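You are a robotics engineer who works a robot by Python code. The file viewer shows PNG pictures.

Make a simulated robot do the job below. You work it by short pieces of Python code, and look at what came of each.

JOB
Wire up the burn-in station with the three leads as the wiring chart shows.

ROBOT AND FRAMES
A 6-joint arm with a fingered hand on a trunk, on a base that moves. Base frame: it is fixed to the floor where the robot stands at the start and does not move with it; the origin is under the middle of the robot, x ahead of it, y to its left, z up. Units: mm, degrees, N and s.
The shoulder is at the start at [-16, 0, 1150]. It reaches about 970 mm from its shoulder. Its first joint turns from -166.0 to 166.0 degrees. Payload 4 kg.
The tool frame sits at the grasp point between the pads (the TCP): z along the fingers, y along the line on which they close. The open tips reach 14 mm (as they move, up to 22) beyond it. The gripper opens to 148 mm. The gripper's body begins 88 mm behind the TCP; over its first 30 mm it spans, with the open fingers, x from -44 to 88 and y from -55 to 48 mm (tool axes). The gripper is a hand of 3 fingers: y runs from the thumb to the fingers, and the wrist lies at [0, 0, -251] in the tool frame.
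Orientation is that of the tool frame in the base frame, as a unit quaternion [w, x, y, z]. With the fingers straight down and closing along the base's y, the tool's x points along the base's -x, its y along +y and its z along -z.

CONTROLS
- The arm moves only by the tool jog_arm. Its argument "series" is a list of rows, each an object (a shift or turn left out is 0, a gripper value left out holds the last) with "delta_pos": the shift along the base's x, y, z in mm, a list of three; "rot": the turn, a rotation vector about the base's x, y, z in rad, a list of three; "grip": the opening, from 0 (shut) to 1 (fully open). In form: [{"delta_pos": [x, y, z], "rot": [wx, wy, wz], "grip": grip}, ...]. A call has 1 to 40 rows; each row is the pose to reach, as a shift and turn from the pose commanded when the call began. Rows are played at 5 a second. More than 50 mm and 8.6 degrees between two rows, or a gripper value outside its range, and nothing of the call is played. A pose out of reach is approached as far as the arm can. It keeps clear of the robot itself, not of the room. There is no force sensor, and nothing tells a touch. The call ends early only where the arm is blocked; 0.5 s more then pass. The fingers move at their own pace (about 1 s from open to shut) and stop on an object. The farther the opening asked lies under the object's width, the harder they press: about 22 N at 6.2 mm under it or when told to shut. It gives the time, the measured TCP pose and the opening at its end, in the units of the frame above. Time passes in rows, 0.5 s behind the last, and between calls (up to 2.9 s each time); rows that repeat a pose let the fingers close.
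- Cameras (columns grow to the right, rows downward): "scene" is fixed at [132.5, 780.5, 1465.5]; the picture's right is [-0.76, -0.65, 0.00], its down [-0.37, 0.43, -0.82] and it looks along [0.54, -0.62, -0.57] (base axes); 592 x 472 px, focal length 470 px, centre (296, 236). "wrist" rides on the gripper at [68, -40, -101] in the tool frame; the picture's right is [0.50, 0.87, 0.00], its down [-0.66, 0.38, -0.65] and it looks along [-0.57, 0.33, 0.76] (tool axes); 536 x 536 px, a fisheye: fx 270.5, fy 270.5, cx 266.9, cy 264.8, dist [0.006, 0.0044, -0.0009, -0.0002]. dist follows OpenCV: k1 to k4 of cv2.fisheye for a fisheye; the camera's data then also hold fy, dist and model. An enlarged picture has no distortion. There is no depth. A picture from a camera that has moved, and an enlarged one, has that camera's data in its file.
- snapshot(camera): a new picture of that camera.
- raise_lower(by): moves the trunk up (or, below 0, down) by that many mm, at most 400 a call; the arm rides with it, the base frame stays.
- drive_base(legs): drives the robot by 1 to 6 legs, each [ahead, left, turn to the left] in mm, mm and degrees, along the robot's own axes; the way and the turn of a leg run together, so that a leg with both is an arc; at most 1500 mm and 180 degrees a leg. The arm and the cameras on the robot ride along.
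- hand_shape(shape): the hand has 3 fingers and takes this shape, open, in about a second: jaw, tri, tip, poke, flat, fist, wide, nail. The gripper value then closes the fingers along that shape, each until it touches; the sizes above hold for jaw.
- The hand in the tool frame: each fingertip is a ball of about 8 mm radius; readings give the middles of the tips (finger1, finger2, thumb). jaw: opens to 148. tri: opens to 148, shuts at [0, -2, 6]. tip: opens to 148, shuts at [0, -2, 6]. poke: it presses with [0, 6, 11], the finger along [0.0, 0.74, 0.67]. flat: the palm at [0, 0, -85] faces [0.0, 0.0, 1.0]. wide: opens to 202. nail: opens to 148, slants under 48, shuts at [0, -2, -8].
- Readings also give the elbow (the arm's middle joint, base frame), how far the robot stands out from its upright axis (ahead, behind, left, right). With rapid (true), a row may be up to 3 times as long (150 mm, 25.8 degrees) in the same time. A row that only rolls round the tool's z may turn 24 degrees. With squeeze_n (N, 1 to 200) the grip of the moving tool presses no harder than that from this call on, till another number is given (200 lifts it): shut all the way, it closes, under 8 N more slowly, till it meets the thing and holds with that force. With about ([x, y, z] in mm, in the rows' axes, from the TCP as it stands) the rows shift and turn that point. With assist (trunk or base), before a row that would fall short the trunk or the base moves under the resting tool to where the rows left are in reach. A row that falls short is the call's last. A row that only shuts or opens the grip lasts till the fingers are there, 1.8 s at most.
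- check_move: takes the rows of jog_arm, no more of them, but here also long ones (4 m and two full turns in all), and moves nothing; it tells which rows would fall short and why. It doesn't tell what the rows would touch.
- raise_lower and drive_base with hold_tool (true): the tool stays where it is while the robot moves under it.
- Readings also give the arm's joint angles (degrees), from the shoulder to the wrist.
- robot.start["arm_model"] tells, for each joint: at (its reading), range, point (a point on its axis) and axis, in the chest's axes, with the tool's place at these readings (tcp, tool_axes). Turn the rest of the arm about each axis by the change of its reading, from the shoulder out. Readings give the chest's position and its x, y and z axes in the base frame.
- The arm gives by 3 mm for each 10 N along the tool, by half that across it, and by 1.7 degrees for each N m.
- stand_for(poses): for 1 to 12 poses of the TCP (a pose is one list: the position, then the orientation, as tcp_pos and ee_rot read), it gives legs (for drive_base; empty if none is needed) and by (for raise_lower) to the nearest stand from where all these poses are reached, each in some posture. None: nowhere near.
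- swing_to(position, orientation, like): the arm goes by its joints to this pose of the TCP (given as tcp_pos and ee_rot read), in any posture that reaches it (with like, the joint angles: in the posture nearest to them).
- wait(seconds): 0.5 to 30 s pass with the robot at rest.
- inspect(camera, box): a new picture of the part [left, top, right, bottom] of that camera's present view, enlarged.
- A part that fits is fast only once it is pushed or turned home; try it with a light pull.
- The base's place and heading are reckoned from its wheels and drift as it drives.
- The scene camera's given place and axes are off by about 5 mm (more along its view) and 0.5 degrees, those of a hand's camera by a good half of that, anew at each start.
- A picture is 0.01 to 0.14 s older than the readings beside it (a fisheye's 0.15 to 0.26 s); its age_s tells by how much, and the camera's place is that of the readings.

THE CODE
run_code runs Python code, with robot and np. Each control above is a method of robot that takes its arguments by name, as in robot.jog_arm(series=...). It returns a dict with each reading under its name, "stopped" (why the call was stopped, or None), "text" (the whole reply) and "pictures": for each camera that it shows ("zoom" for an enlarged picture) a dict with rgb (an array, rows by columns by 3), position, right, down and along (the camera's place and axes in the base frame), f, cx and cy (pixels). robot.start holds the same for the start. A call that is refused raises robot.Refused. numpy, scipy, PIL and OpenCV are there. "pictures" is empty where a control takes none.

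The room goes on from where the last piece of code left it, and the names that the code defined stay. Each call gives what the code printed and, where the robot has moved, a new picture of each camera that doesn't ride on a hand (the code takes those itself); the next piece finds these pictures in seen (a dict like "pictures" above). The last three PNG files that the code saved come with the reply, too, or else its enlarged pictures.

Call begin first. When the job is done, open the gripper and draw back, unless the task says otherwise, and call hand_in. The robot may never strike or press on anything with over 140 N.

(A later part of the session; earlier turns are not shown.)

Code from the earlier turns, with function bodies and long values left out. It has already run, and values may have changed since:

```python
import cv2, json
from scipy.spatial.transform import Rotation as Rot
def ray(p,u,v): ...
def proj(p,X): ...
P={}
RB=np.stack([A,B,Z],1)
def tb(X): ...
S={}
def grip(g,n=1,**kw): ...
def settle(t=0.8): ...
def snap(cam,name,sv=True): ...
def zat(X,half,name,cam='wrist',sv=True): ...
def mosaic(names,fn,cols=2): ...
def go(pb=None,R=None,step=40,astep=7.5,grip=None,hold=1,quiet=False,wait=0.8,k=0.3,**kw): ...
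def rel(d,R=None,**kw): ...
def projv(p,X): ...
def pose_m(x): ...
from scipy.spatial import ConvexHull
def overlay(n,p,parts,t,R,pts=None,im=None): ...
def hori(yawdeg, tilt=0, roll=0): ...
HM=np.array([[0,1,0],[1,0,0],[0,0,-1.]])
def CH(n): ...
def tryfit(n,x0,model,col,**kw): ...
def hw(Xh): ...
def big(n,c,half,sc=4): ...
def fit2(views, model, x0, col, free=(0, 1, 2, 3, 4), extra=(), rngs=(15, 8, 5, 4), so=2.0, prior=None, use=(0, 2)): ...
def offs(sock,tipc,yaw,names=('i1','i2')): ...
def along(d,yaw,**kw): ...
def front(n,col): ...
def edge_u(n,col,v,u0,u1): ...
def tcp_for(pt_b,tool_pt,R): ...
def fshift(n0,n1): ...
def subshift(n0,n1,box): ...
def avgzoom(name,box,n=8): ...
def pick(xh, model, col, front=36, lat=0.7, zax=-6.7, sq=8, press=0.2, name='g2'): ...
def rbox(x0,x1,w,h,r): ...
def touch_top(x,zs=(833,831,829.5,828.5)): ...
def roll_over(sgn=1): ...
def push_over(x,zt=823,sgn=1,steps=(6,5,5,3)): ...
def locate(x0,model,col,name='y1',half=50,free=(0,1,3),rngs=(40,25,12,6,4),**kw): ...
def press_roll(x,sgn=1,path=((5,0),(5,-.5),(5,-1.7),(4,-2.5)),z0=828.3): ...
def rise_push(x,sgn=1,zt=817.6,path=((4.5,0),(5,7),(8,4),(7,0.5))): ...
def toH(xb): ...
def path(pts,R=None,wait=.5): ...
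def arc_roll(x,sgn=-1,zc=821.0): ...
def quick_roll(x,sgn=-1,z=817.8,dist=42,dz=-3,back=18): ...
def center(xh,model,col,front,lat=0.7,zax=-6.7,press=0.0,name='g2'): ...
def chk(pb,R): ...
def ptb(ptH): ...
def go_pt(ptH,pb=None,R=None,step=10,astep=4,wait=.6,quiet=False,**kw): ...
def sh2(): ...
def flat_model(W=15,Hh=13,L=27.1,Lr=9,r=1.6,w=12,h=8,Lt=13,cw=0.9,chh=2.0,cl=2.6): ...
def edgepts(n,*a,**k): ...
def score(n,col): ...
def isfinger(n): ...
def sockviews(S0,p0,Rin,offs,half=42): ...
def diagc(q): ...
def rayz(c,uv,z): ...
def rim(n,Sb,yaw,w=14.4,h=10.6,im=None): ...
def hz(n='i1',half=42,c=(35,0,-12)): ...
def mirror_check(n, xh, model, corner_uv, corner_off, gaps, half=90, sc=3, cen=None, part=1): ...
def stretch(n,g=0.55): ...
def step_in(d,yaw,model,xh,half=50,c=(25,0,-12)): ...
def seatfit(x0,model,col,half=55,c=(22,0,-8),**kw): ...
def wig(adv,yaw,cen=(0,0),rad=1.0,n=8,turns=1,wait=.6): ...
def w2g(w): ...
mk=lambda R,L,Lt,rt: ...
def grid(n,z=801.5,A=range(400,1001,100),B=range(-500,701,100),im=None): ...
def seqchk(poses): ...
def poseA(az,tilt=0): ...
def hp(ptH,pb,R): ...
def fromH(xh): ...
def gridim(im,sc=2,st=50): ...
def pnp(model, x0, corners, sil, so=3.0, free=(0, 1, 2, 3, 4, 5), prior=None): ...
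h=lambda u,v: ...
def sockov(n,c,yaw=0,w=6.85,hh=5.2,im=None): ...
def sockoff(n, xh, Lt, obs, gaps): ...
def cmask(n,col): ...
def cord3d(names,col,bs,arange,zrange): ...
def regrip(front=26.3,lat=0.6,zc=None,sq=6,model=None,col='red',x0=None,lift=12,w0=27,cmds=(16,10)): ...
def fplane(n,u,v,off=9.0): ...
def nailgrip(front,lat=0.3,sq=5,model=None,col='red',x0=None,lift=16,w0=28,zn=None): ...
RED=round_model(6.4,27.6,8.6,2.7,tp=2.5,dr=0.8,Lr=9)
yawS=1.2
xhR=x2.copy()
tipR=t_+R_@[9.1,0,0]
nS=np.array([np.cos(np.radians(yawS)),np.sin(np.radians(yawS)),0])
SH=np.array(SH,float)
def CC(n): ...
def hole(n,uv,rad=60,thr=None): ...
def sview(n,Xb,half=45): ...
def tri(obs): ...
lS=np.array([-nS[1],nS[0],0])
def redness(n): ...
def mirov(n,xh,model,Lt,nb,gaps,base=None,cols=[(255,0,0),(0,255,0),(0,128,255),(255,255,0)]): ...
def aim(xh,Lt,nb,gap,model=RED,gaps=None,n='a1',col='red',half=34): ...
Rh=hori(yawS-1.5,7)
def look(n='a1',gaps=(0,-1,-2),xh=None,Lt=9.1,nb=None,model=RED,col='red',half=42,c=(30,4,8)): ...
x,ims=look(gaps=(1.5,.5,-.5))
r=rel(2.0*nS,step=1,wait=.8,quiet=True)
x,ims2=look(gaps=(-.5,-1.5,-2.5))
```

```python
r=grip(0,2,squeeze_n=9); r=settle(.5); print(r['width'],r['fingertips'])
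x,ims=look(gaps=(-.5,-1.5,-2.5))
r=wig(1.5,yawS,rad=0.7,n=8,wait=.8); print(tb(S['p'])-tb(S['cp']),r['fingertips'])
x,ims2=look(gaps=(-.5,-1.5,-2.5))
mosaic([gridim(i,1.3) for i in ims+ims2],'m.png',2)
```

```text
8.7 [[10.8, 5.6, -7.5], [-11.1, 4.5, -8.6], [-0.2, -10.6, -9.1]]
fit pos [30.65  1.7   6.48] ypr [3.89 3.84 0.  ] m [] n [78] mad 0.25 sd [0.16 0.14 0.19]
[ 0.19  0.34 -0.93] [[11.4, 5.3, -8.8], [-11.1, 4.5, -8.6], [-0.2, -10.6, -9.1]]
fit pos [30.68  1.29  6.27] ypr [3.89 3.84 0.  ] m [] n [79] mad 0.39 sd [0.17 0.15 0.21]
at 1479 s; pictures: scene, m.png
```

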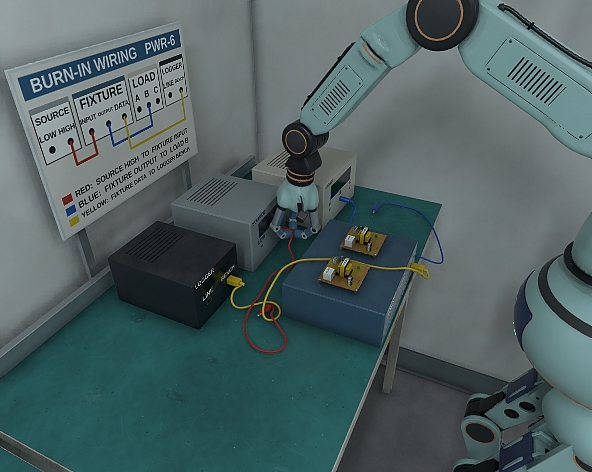

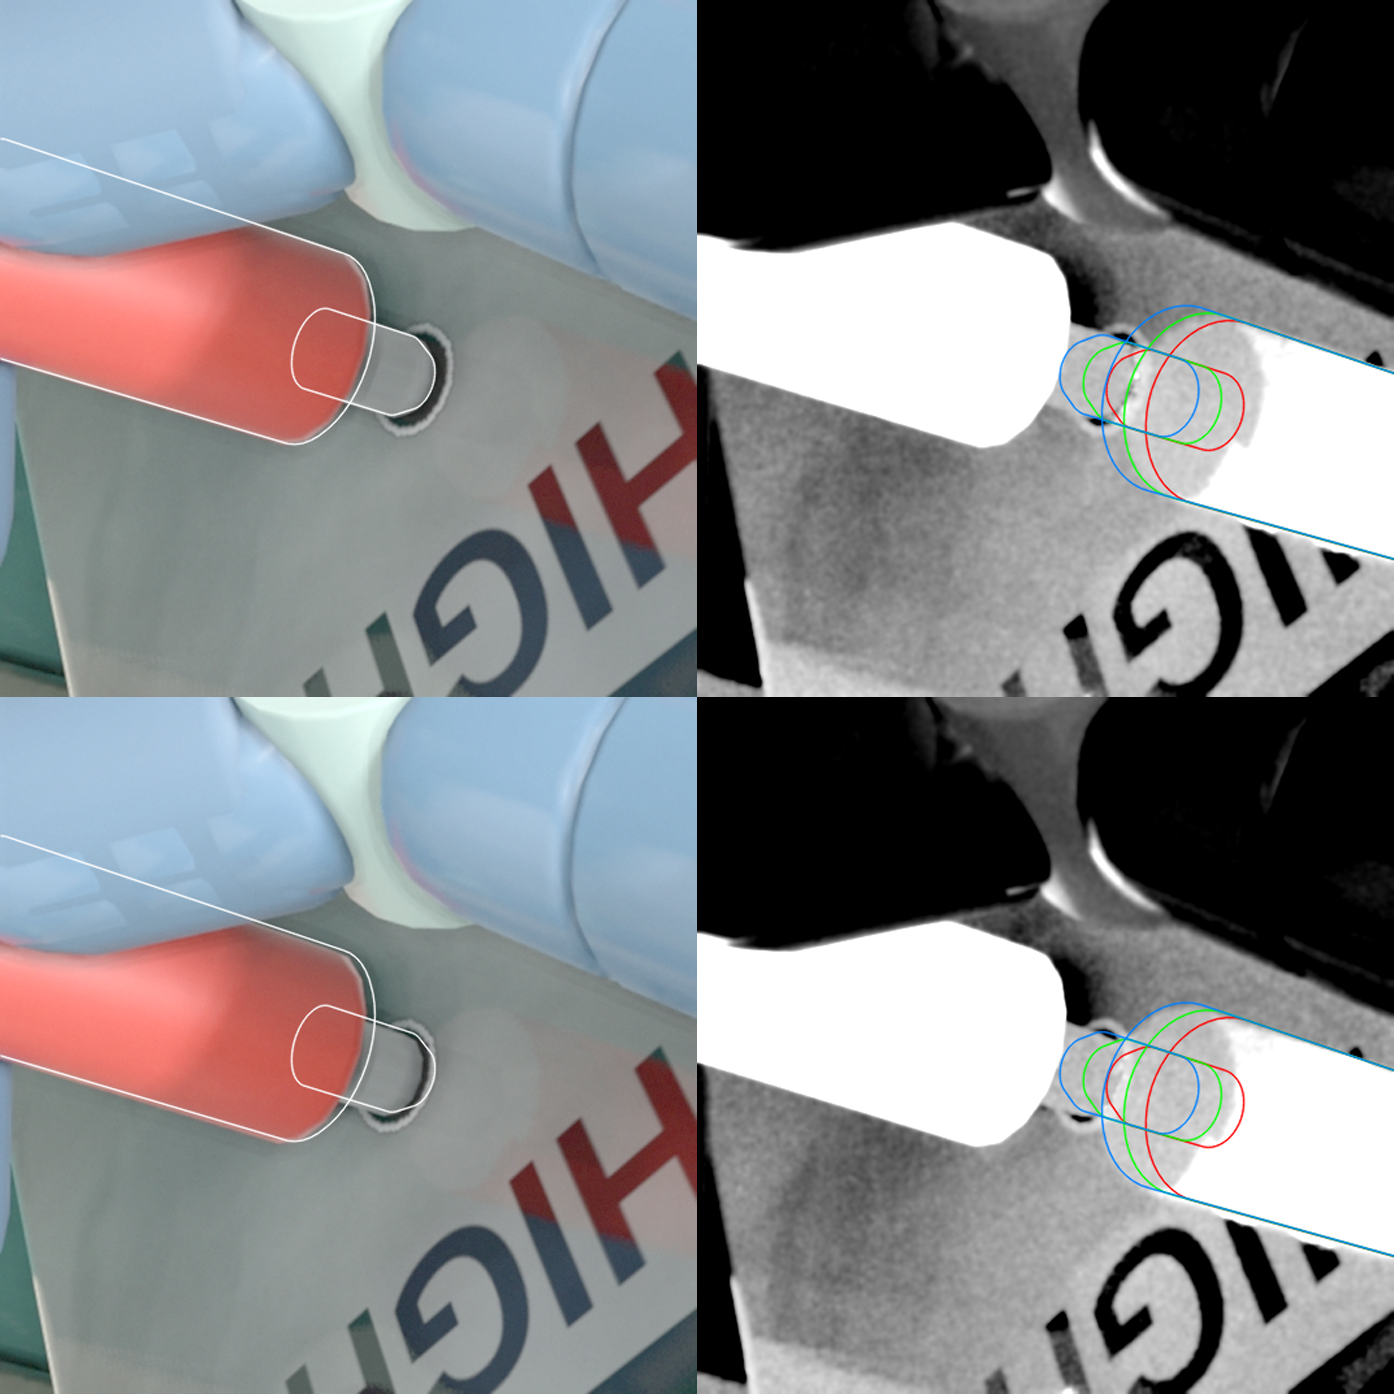

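```python
PIN=np.array([4,0.3,8.5])
r=wig(1.2,yawS,rad=0.6,n=8,wait=.6); print(tb(S['p'])-tb(S['cp']),r['fingertips'])
x,ims=look(gaps=(-2,-3,-4))
r=go_pt(PIN,ptb(PIN)+0.5*nS,hori(yawS-1.0,9.5),astep=1,wait=.5,quiet=True)
r=wig(1.2,yawS,rad=0.6,n=8,wait=.8); print(tb(S['p'])-tb(S['cp']),r['fingertips'])
x,ims2=look(gaps=(-3,-4,-5))
mosaic([gridim(i,1.3) for i in ims+ims2],'m.png',2)
```

```text
[-0.56  0.08 -0.63] [[11.4, 5.3, -8.8], [-11.1, 4.5, -8.6], [-0.3, -10.5, -8.8]]
fit pos [30.21  1.77  6.61] ypr [3.89 3.84 0.  ] m [] n [77] mad 0.16 sd [0.16 0.15 0.19]
[-0.99  0.43 -1.61] [[11.0, 4.4, -9.1], [-11.6, 4.8, -9.3], [-0.3, -10.5, -8.8]]
fit pos [30.12  1.18  6.12] ypr [3.89 3.84 0.  ] m [] n [77] mad 0.32 sd [0.17 0.16 0.21]
at 1486 s; pictures: scene, m.png
```

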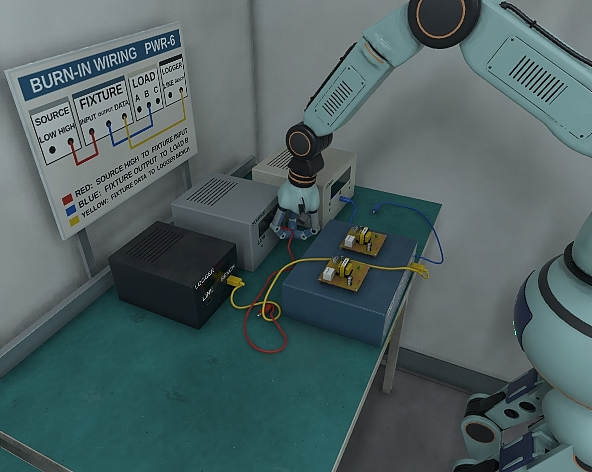

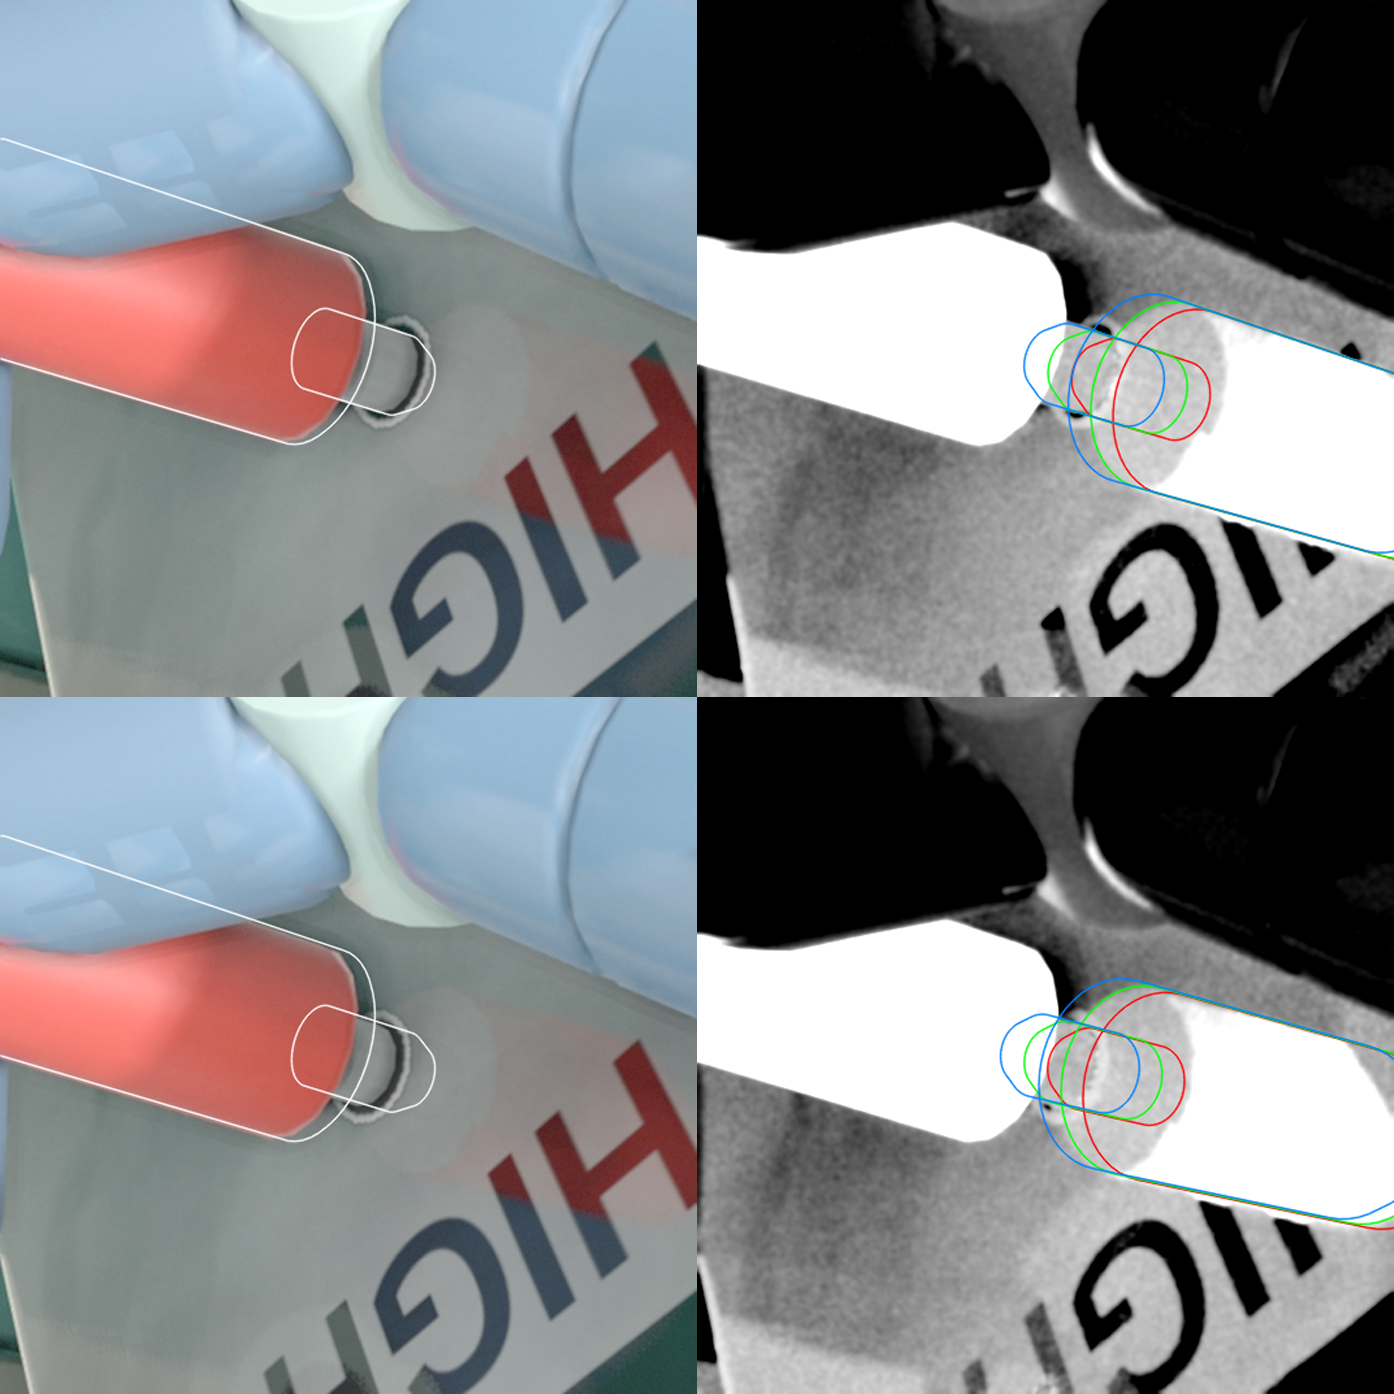

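```python
r=grip(0,2,squeeze_n=12); r=settle(.5); print(r['width'],r['fingertips'])
r=go_pt(PIN,ptb(PIN)+0.5*nS,hori(yawS-0.5,11.5),astep=1,wait=.5,quiet=True)
r=wig(1.5,yawS,rad=0.7,n=8,wait=.8); print(tb(S['p'])-tb(S['cp']),r['fingertips'])
x,ims=look(gaps=(-4,-5,-6))
r=wig(1.5,yawS,rad=0.7,n=8,wait=.8); print(tb(S['p'])-tb(S['cp']),r['fingertips'])
x,ims2=look(gaps=(-4,-5,-6))
mosaic([gridim(i,1.3) for i in ims+ims2],'m.png',2)
```

```text
8.4 [[11.0, 4.4, -9.1], [-11.3, 4.5, -8.0], [-0.3, -10.5, -8.8]]
[-3.61  0.8  -0.83] [[11.0, 4.4, -9.1], [-12.1, 4.8, -8.1], [-0.3, -10.5, -8.8]]
fit pos [28.66  1.96  6.28] ypr [3.89 3.84 0.  ] m [] n [71] mad 0.79 sd [0.22 0.2  0.28]
[-3.35 -0.36 -2.33] [[11.0, 4.4, -9.1], [-12.1, 4.8, -8.1], [-0.3, -10.5, -8.8]]
fit pos [28.68  1.92  6.4 ] ypr [3.89 3.84 0.  ] m [] n [72] mad 0.63 sd [0.2  0.18 0.25]
at 1494 s; pictures: scene, m.png
```

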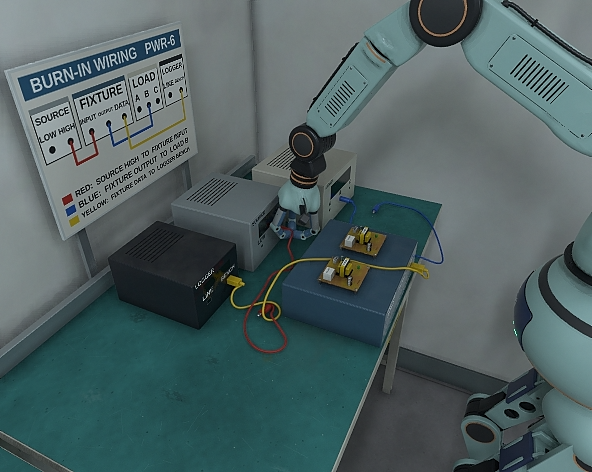

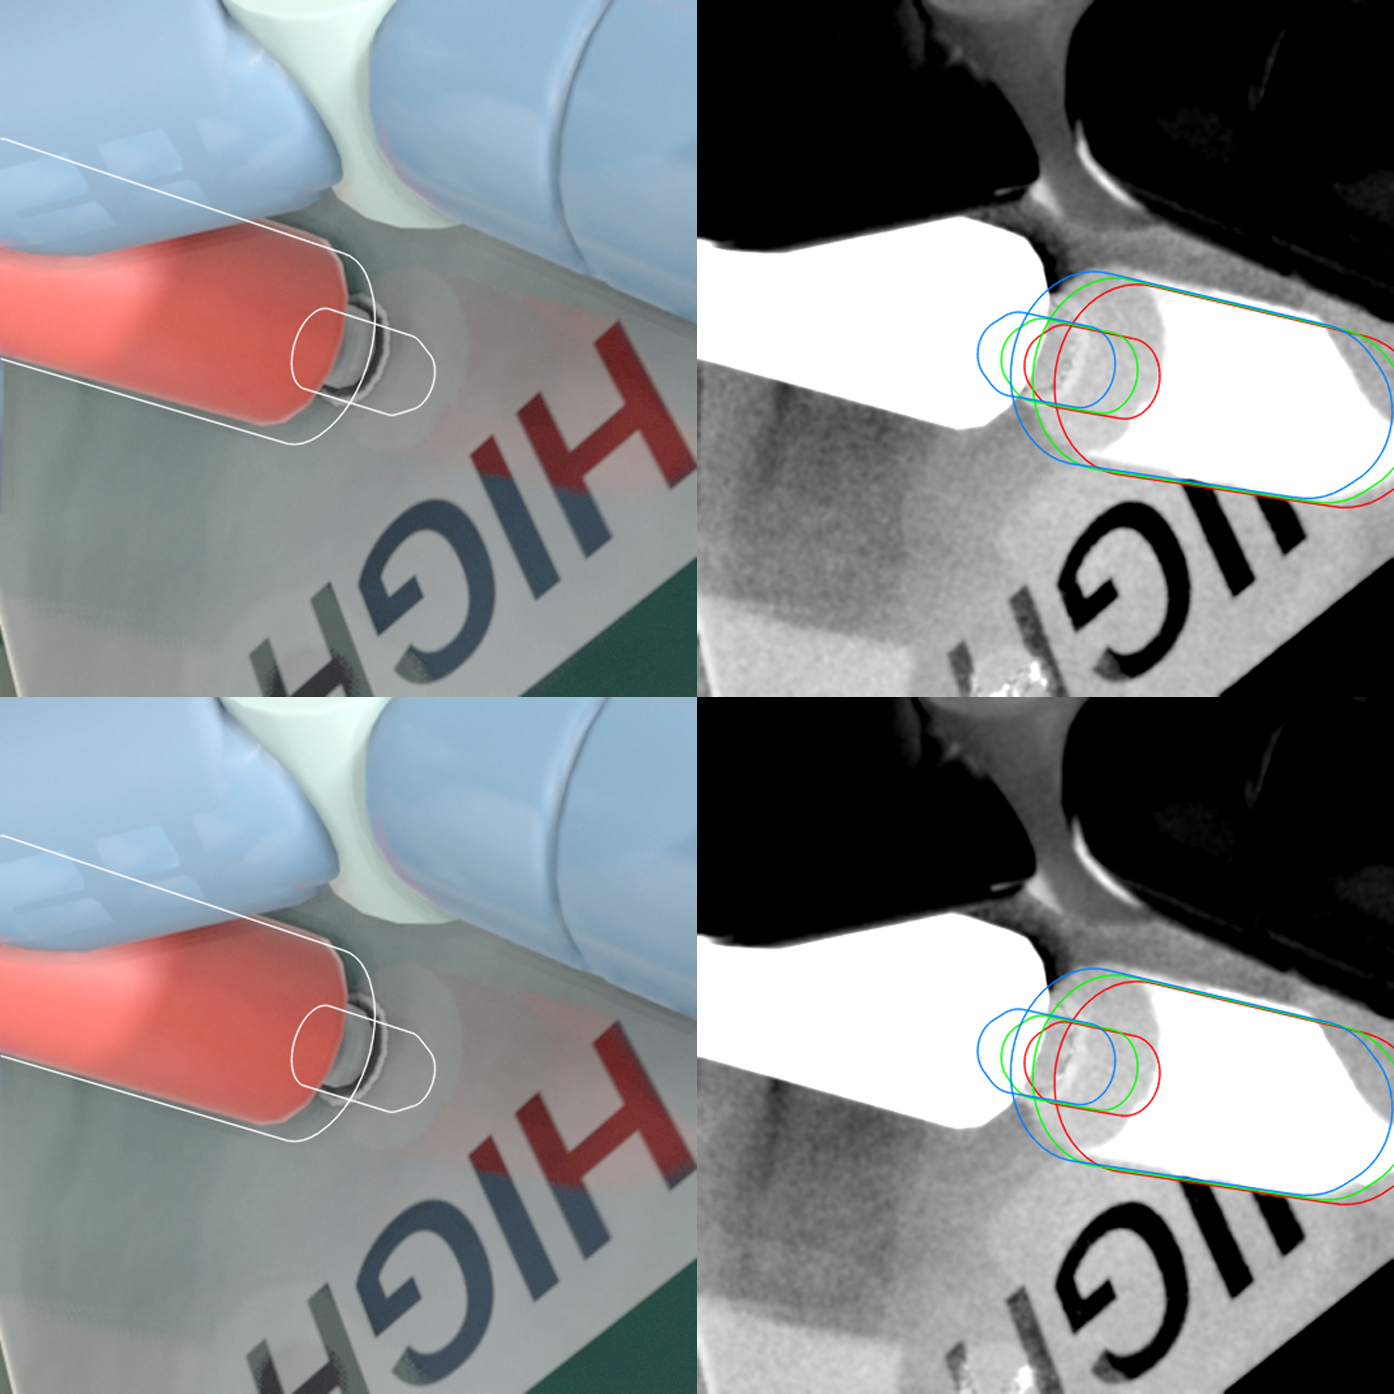

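```python
zat(ptb([30,25,25]),22,'s1','scene',False); hz('w1',90,(40,30,35))
mosaic([gridim(stretch('s1'),1.4),gridim(stretch('w1'),1.4)],'m.png',2); print(tb(S['p']),tb(S['cp']))
```

```text
[ 733.12 -100.05  833.2 ] [736.48 -99.69 835.53]
at 1494 s; pictures: m.png
```

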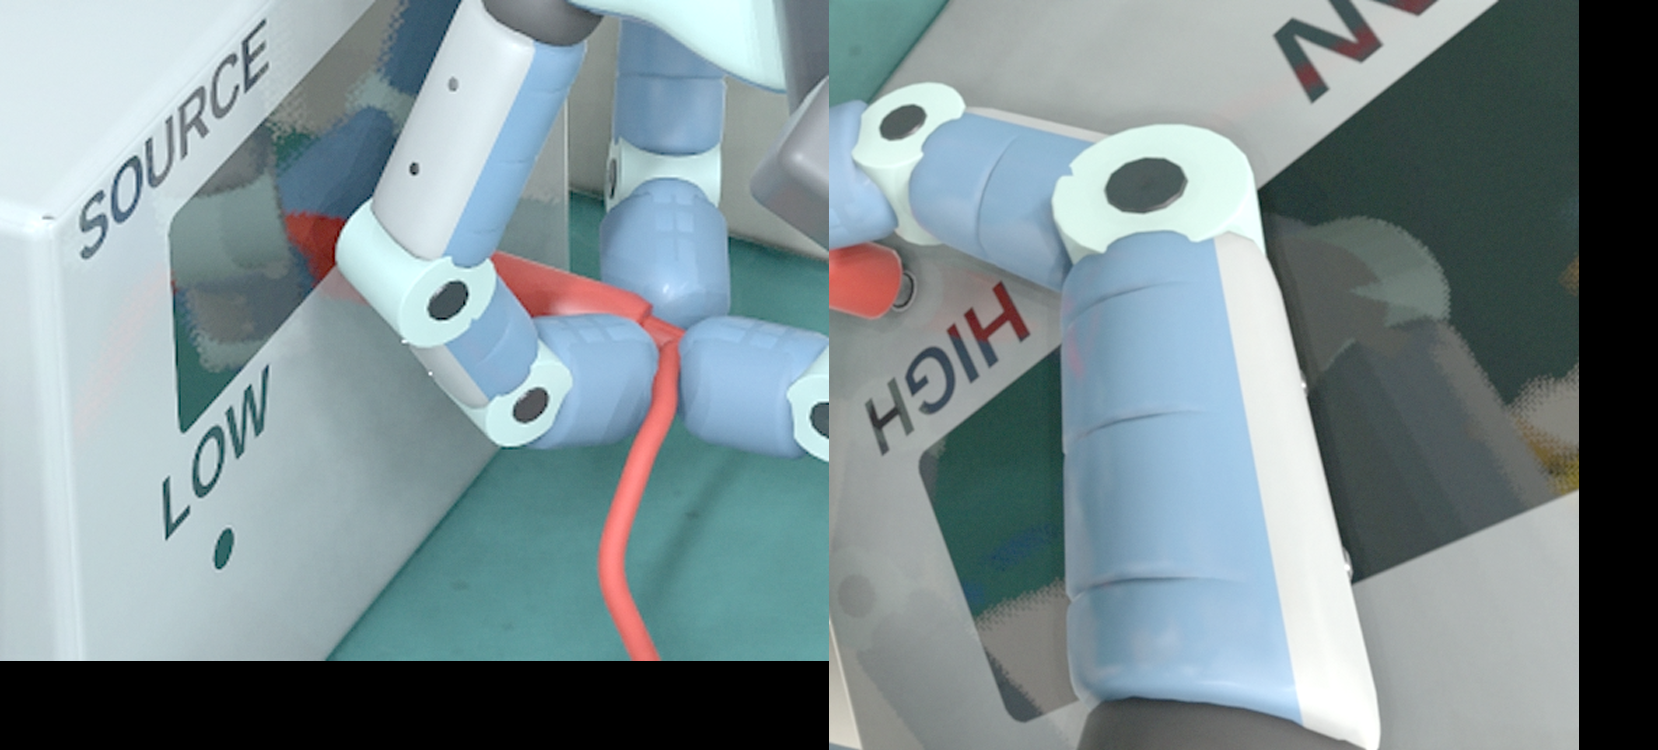

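```python
def plugpose(x0,model=RED,col='red',c=(18,2,6)):
    hz('i1',36,c); zat(ptb(c),11,'s1','scene',False)
    x2,ims=fit2(['i1','s1'],model,x0,col)
    RHm=RB.T@S['R']@HM; t,R=pose_m(x2); ax=RHm@R[:,0]
    print('world yaw %.1f nose-up %.1f'%(np.degrees(np.arctan2(ax[1],ax[0])),np.degrees(np.arcsin(ax[2]))),'rot err',np.degrees(Rot.from_matrix(RB.T@S['R']@S['cR'].T@RB).as_rotvec()))
    return x2,ims
xq,ims=plugpose([28.7,1.9,6.4,0.068,0.1,0]); mosaic(ims,'m.png',2)
```

```text
fit pos [28.82  1.54  5.8 ] ypr [1.22 7.75 0.  ] off [0.22 1.13] n [89, 24] mad 0.13 sd [0.08 0.06 0.08 0.37 0.38]
world yaw 1.8 nose-up 3.7 rot err [ 0.06  0.1  -0.11]
at 1494 s; pictures: m.png
```

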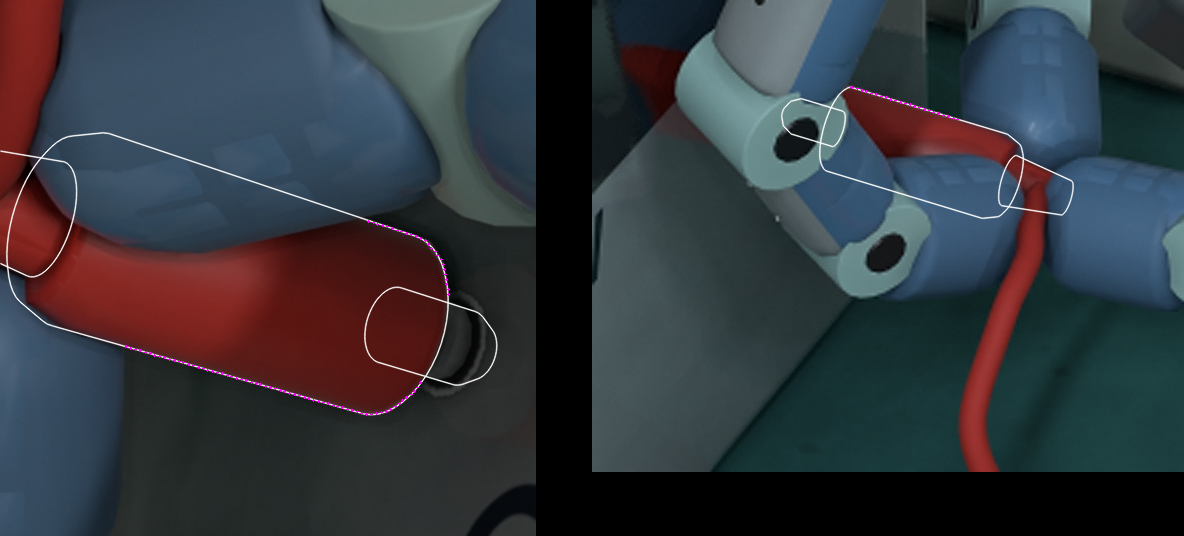

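```python
r=wig(0.5,yawS,cen=(0,2.0),rad=0.8,n=8,wait=.8); print(tb(S['p'])-tb(S['cp']),r['fingertips'])
x,ims=look(gaps=(-4,-5,-6))
xq,im3=plugpose(xq)
r=wig(1.5,yawS,rad=0.8,n=8,wait=.8); print(tb(S['p'])-tb(S['cp']),r['fingertips'])
x,ims2=look(gaps=(-4,-5,-6))
xq,im3=plugpose(xq)
mosaic([gridim(i,1.3) for i in ims+ims2],'m.png',2)
```

```text
[-3.83 -0.27 -1.43] [[11.0, 4.4, -9.1], [-12.1, 4.8, -8.1], [-0.3, -10.5, -8.8]]
fit pos [27.7   2.68  6.25] ypr [3.89 3.84 0.  ] m [] n [58] mad 1.24 sd [0.3  0.27 0.38]
fit pos [28.48  1.65  4.56] ypr [ 1.13 10.23  0.  ] off [0.9 0.4] n [84, 24] mad 0.12 sd [0.1  0.07 0.1  0.4  0.4 ]
world yaw 1.7 nose-up 1.2 rot err [ 0.06  0.1  -0.11]
[-3.03  0.81 -1.13] [[10.4, 3.4, -8.9], [-12.1, 4.8, -8.1], [-0.3, -10.5, -8.8]]
fit pos [27.39  2.42  6.03] ypr [3.89 3.84 0.  ] m [] n [59] mad 1.11 sd [0.29 0.26 0.37]
fit pos [28.03  1.45  4.46] ypr [ 0.4  10.72  0.  ] off [-0.14  0.54] n [83, 24] mad 0.12 sd [0.1  0.07 0.1  0.39 0.39]
world yaw 0.9 nose-up 0.7 rot err [ 0.07  0.09 -0.18]
at 1499 s; pictures: scene, m.png
```

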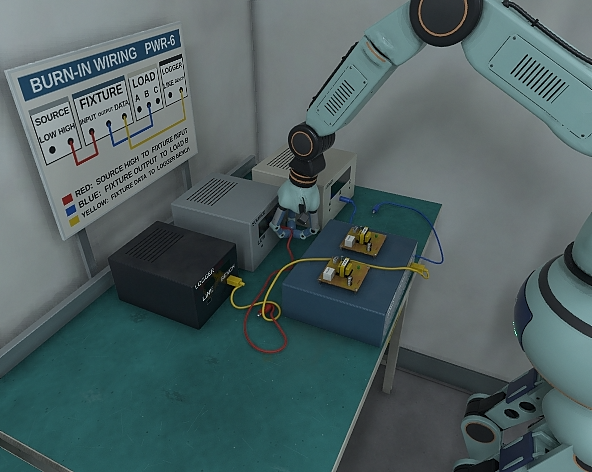

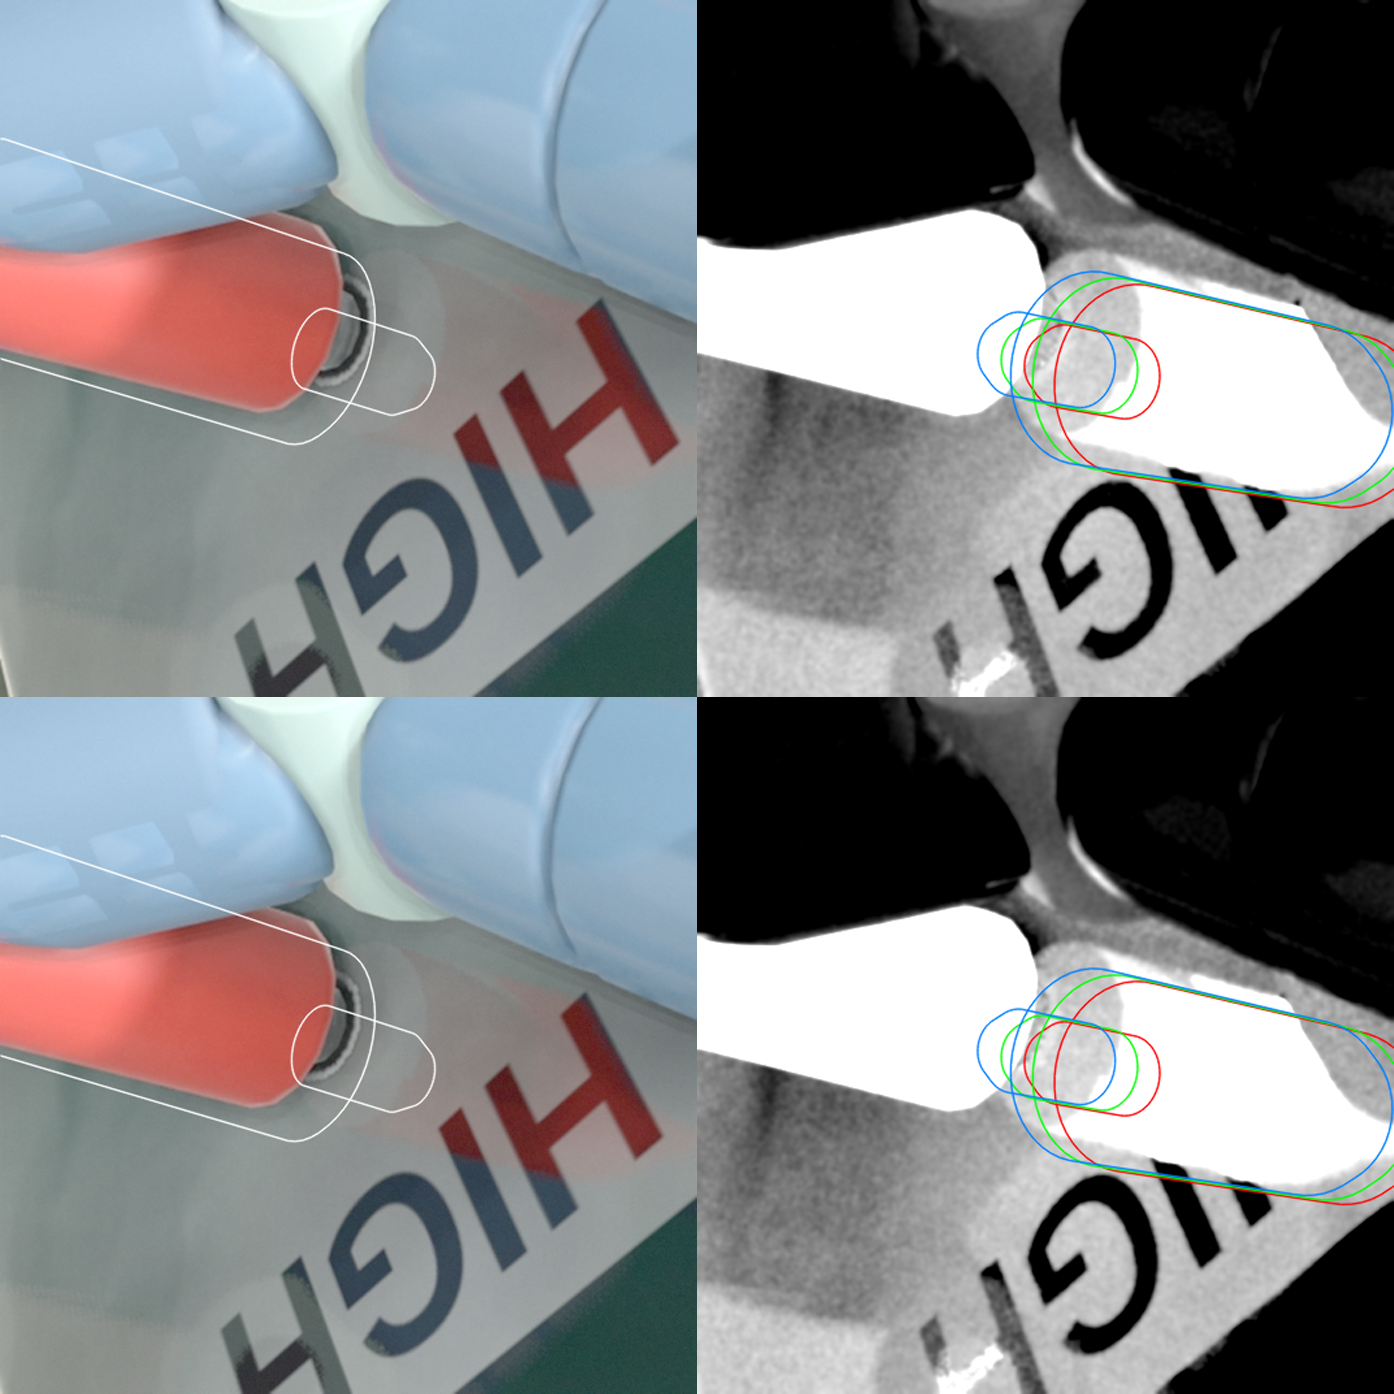

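```python
xhR2=xq.copy()
PIN=np.array([3,1.2,9.0])
r=go_pt(PIN,ptb(PIN),hori(yawS-0.5,14.5),astep=1,wait=.5,quiet=True)
r=wig(1.5,yawS,cen=(0,.2),rad=0.8,n=8,wait=.8); print(tb(S['p'])-tb(S['cp']),r['fingertips'])
xq,im3=plugpose(xq); x,ims=look(gaps=(-5,-6,-7),xh=xq)
r=wig(1.5,yawS,rad=0.8,n=8,wait=.8); print(tb(S['p'])-tb(S['cp']),r['fingertips'])
xq,im3=plugpose(xq); x,ims2=look(gaps=(-6,-7,-8),xh=xq)
mosaic([gridim(i,1.3) for i in ims+ims2],'m.png',2)
```

```text
[-4.27 -0.59 -0.98] [[10.4, 3.4, -8.9], [-12.1, 4.8, -8.1], [-0.3, -10.5, -8.8]]
fit pos [27.49  1.83  3.45] ypr [ 0.65 13.13  0.  ] off [ 0.11 -0.42] n [76, 21] mad 0.1 sd [0.13 0.1  0.14 0.44 0.42]
world yaw 1.2 nose-up 1.2 rot err [ 0.05  0.2  -0.13]
fit pos [27.54  1.74  3.33] ypr [ 0.65 13.13  0.  ] m [] n [61] mad 0.1 sd [0.33 0.3  0.41]
[-2.79 -0.75 -1.58] [[10.4, 3.4, -8.9], [-12.1, 4.8, -8.1], [-0.3, -10.5, -8.8]]
fit pos [27.57  2.24  3.15] ypr [ 2.16 12.83  0.  ] off [-0.14  0.57] n [76, 21] mad 0.14 sd [0.15 0.12 0.16 0.47 0.46]
world yaw 2.7 nose-up 1.4 rot err [ 0.04  0.21 -0.06]
fit pos [27.75  2.01  2.85] ypr [ 2.16 12.83  0.  ] m [] n [61] mad 0.12 sd [0.35 0.32 0.44]
at 1506 s; pictures: scene, m.png
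```

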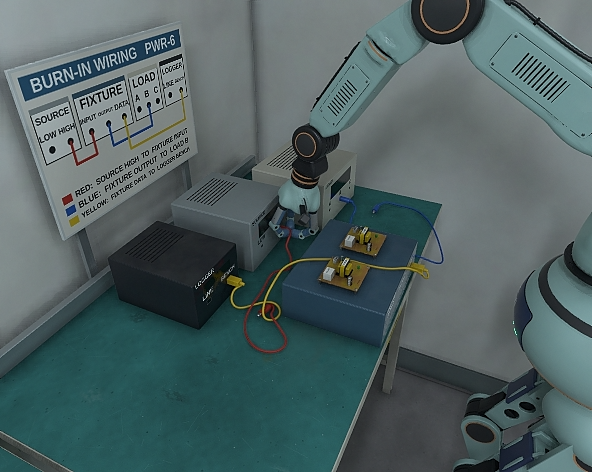

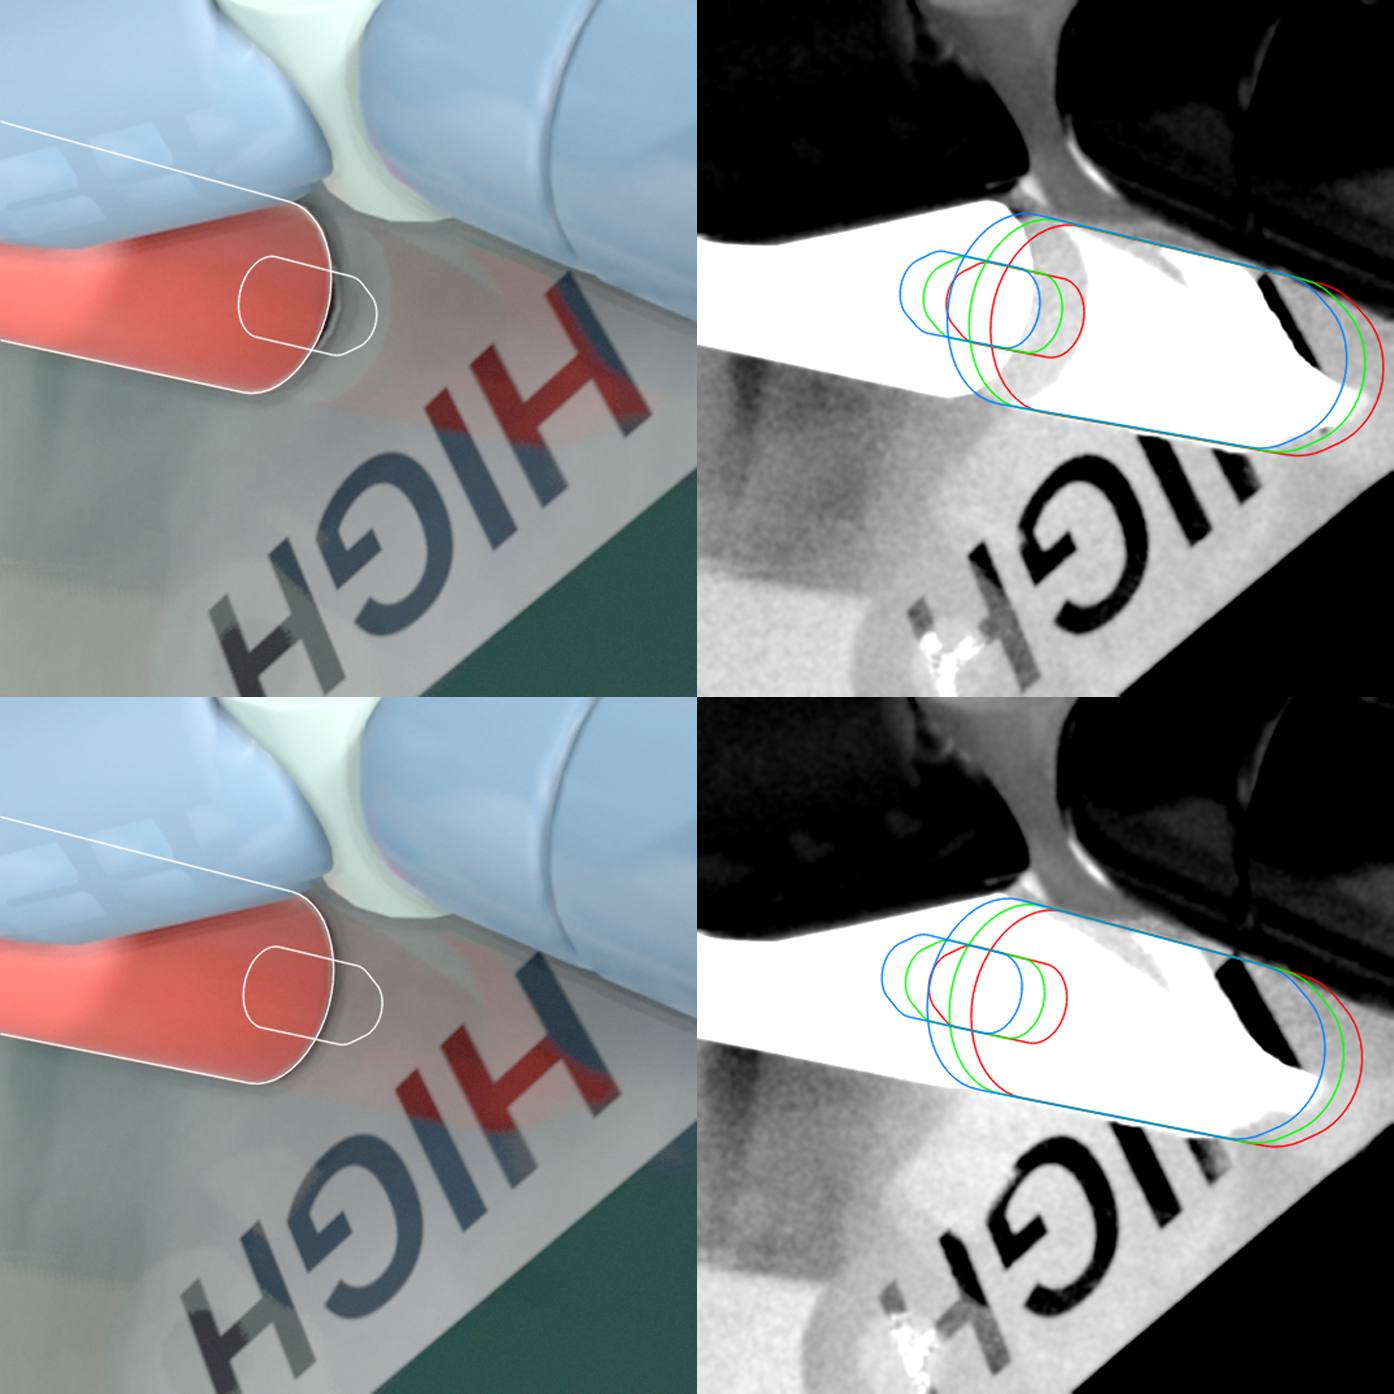

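```python
r=rel(1.2*nS,step=1,wait=.6,quiet=True); print(tb(S['p'])-tb(S['cp']))
hz('a0',30,(28,3,3))
r=rel(-4.0*nS,step=1,wait=.6,quiet=True); print(tb(S['p'])-tb(S['cp']))
grip(16/148,2); r=rel(-4*nS,step=2,wait=.3,quiet=True); grip(26/148,2); r=settle(.8); print(r['width'],r['fingertips'],tb(S['p'])-tb(S['cp']))
hz('a1',50,(24,3,3)); zat(ptb([20,0,6]),25,'s1','scene',False)
mosaic([stretch('a0'),stretch('a1'),stretch('s1')],'m.png',3)
```

```text
[-3.84 -0.61 -1.38]
[-0.53 -0.75 -1.48]
Traceback (most recent call last):
  File "code240", line 4, in <module>
    grip(16/148,2); r=rel(-4*nS,step=2,wait=.3,quiet=True); grip(26/148,2); r=settle(.8); print(r['width'],r['fingertips'],tb(S['p'])-tb(S['cp']))
                      ~~~^^^^^^^^^^^^^^^^^^^^^^^^^^^^^^^^^
  File "code23", line 23, in rel
    kw.setdefault('k',0); return go(tb(S['cp'])+np.array(d,float),R,**kw)
                                 ~~^^^^^^^^^^^^^^^^^^^^^^^^^^^^^^^^^^^^^^
  File "code23", line 17, in go
    if wait: r=settle(wait); r['stopped']=st
               ~~~~~~^^^^^^
  File "code13", line 4, in settle
    return upd(robot.wait(seconds=t))
               ~~~~~~~~~~^^^^^^^^^^^
Refused: 0.3 is not a number from 0.5 to 30
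at 1511 s; pictures: scene, 2686_zoom.png
```

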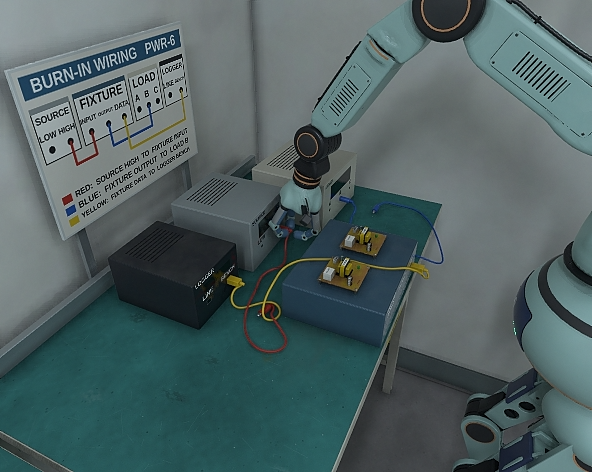

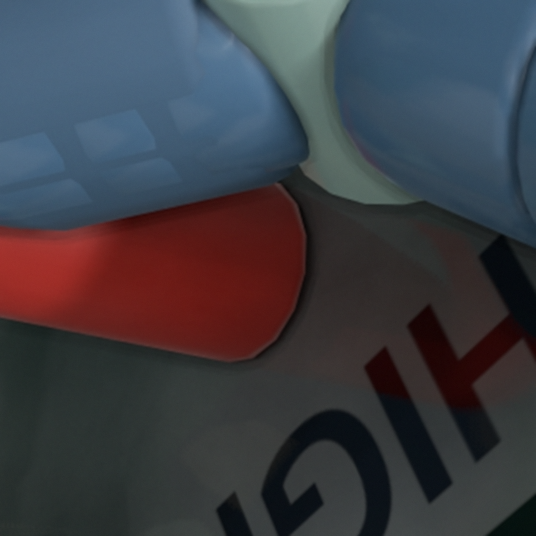

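```python
r=settle(.6); print(r['width'],r['fingertips'],tb(S['p']),tb(S['p'])-tb(S['cp']))
hz('a1',60,(20,3,3)); zat(ptb([0,0,15]),35,'s1','scene',False); snap('wrist','wr',False)
mosaic([stretch('a1'),stretch('s1'),stretch('wr')],'m.png',3)
```

```text
16.1 [[14.1, 8.2, -7.6], [-13.6, 8.0, -7.9], [-0.2, -15.9, -8.2]] [735.93 -98.25 837.4 ] [ 0.75  1.47 -0.28]
at 1511 s; pictures: scene, m.png
```

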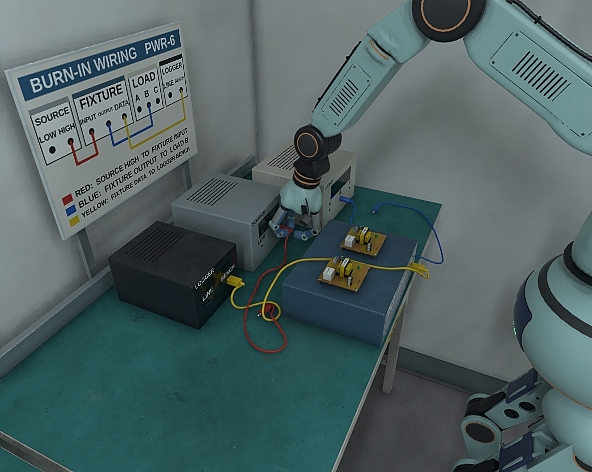

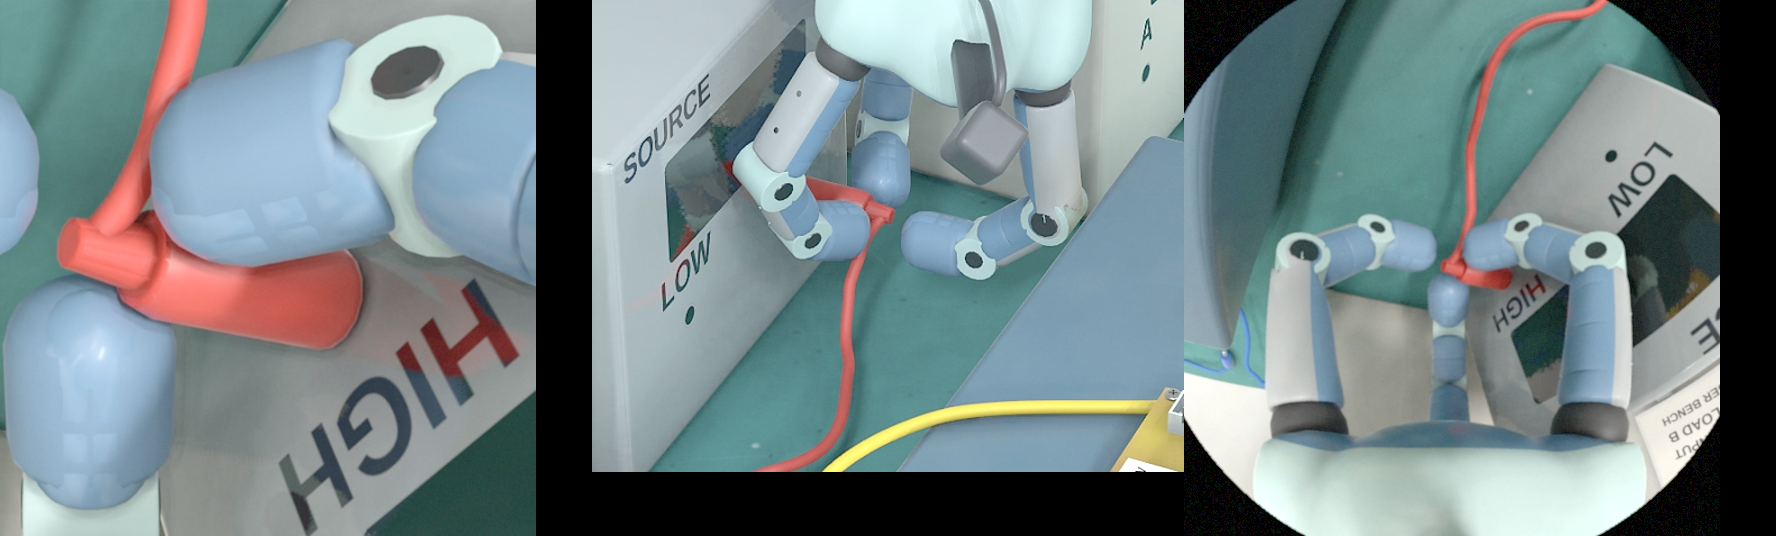

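```python
r=go(tb(S['cp'])-5*nS,hori(yawS,11),step=2,astep=2,wait=0,quiet=True,k=0)
grip(23/148,2); r=settle(.5); print(r['width'],r['fingertips'],tb(S['p'])-tb(S['cp']))
r=rel([0,0,22],step=4,wait=.5,quiet=True); print(tb(S['p'])-tb(S['cp']))
hz('a1',60,(20,3,-15))
r=go(tb(S['cp'])+[-6,0,110],hori(yawS,3),step=15,astep=1.5,wait=.8,k=0)
zat(SH-15*nS,14,'s1','scene',False); zat([680,150,815],45,'s2','scene',False)
mosaic([stretch('a1'),stretch('s1'),stretch('s2')],'m.png',3)
```

```text
22.1 [[17.0, 10.4, -7.3], [-17.1, 10.1, -8.3], [0.7, -19.4, -7.7]] [ 0.88 -0.56 -1.08]
[-0.26 -0.55  0.12]
t 1518.5 tcp [ 723.08 -100.61  969.  ] err [-1.09 -0.78 -0.68] rot err [ 0.02 -0.12  0.05] y [1.   0.02 0.05] z [ 0.05  0.   -1.  ] w 22.2 stop None J [5.6, 37.0, 0.0, 84.6, 1.2, 49.5, -7.1]
at 1518 s; pictures: scene, m.png
```

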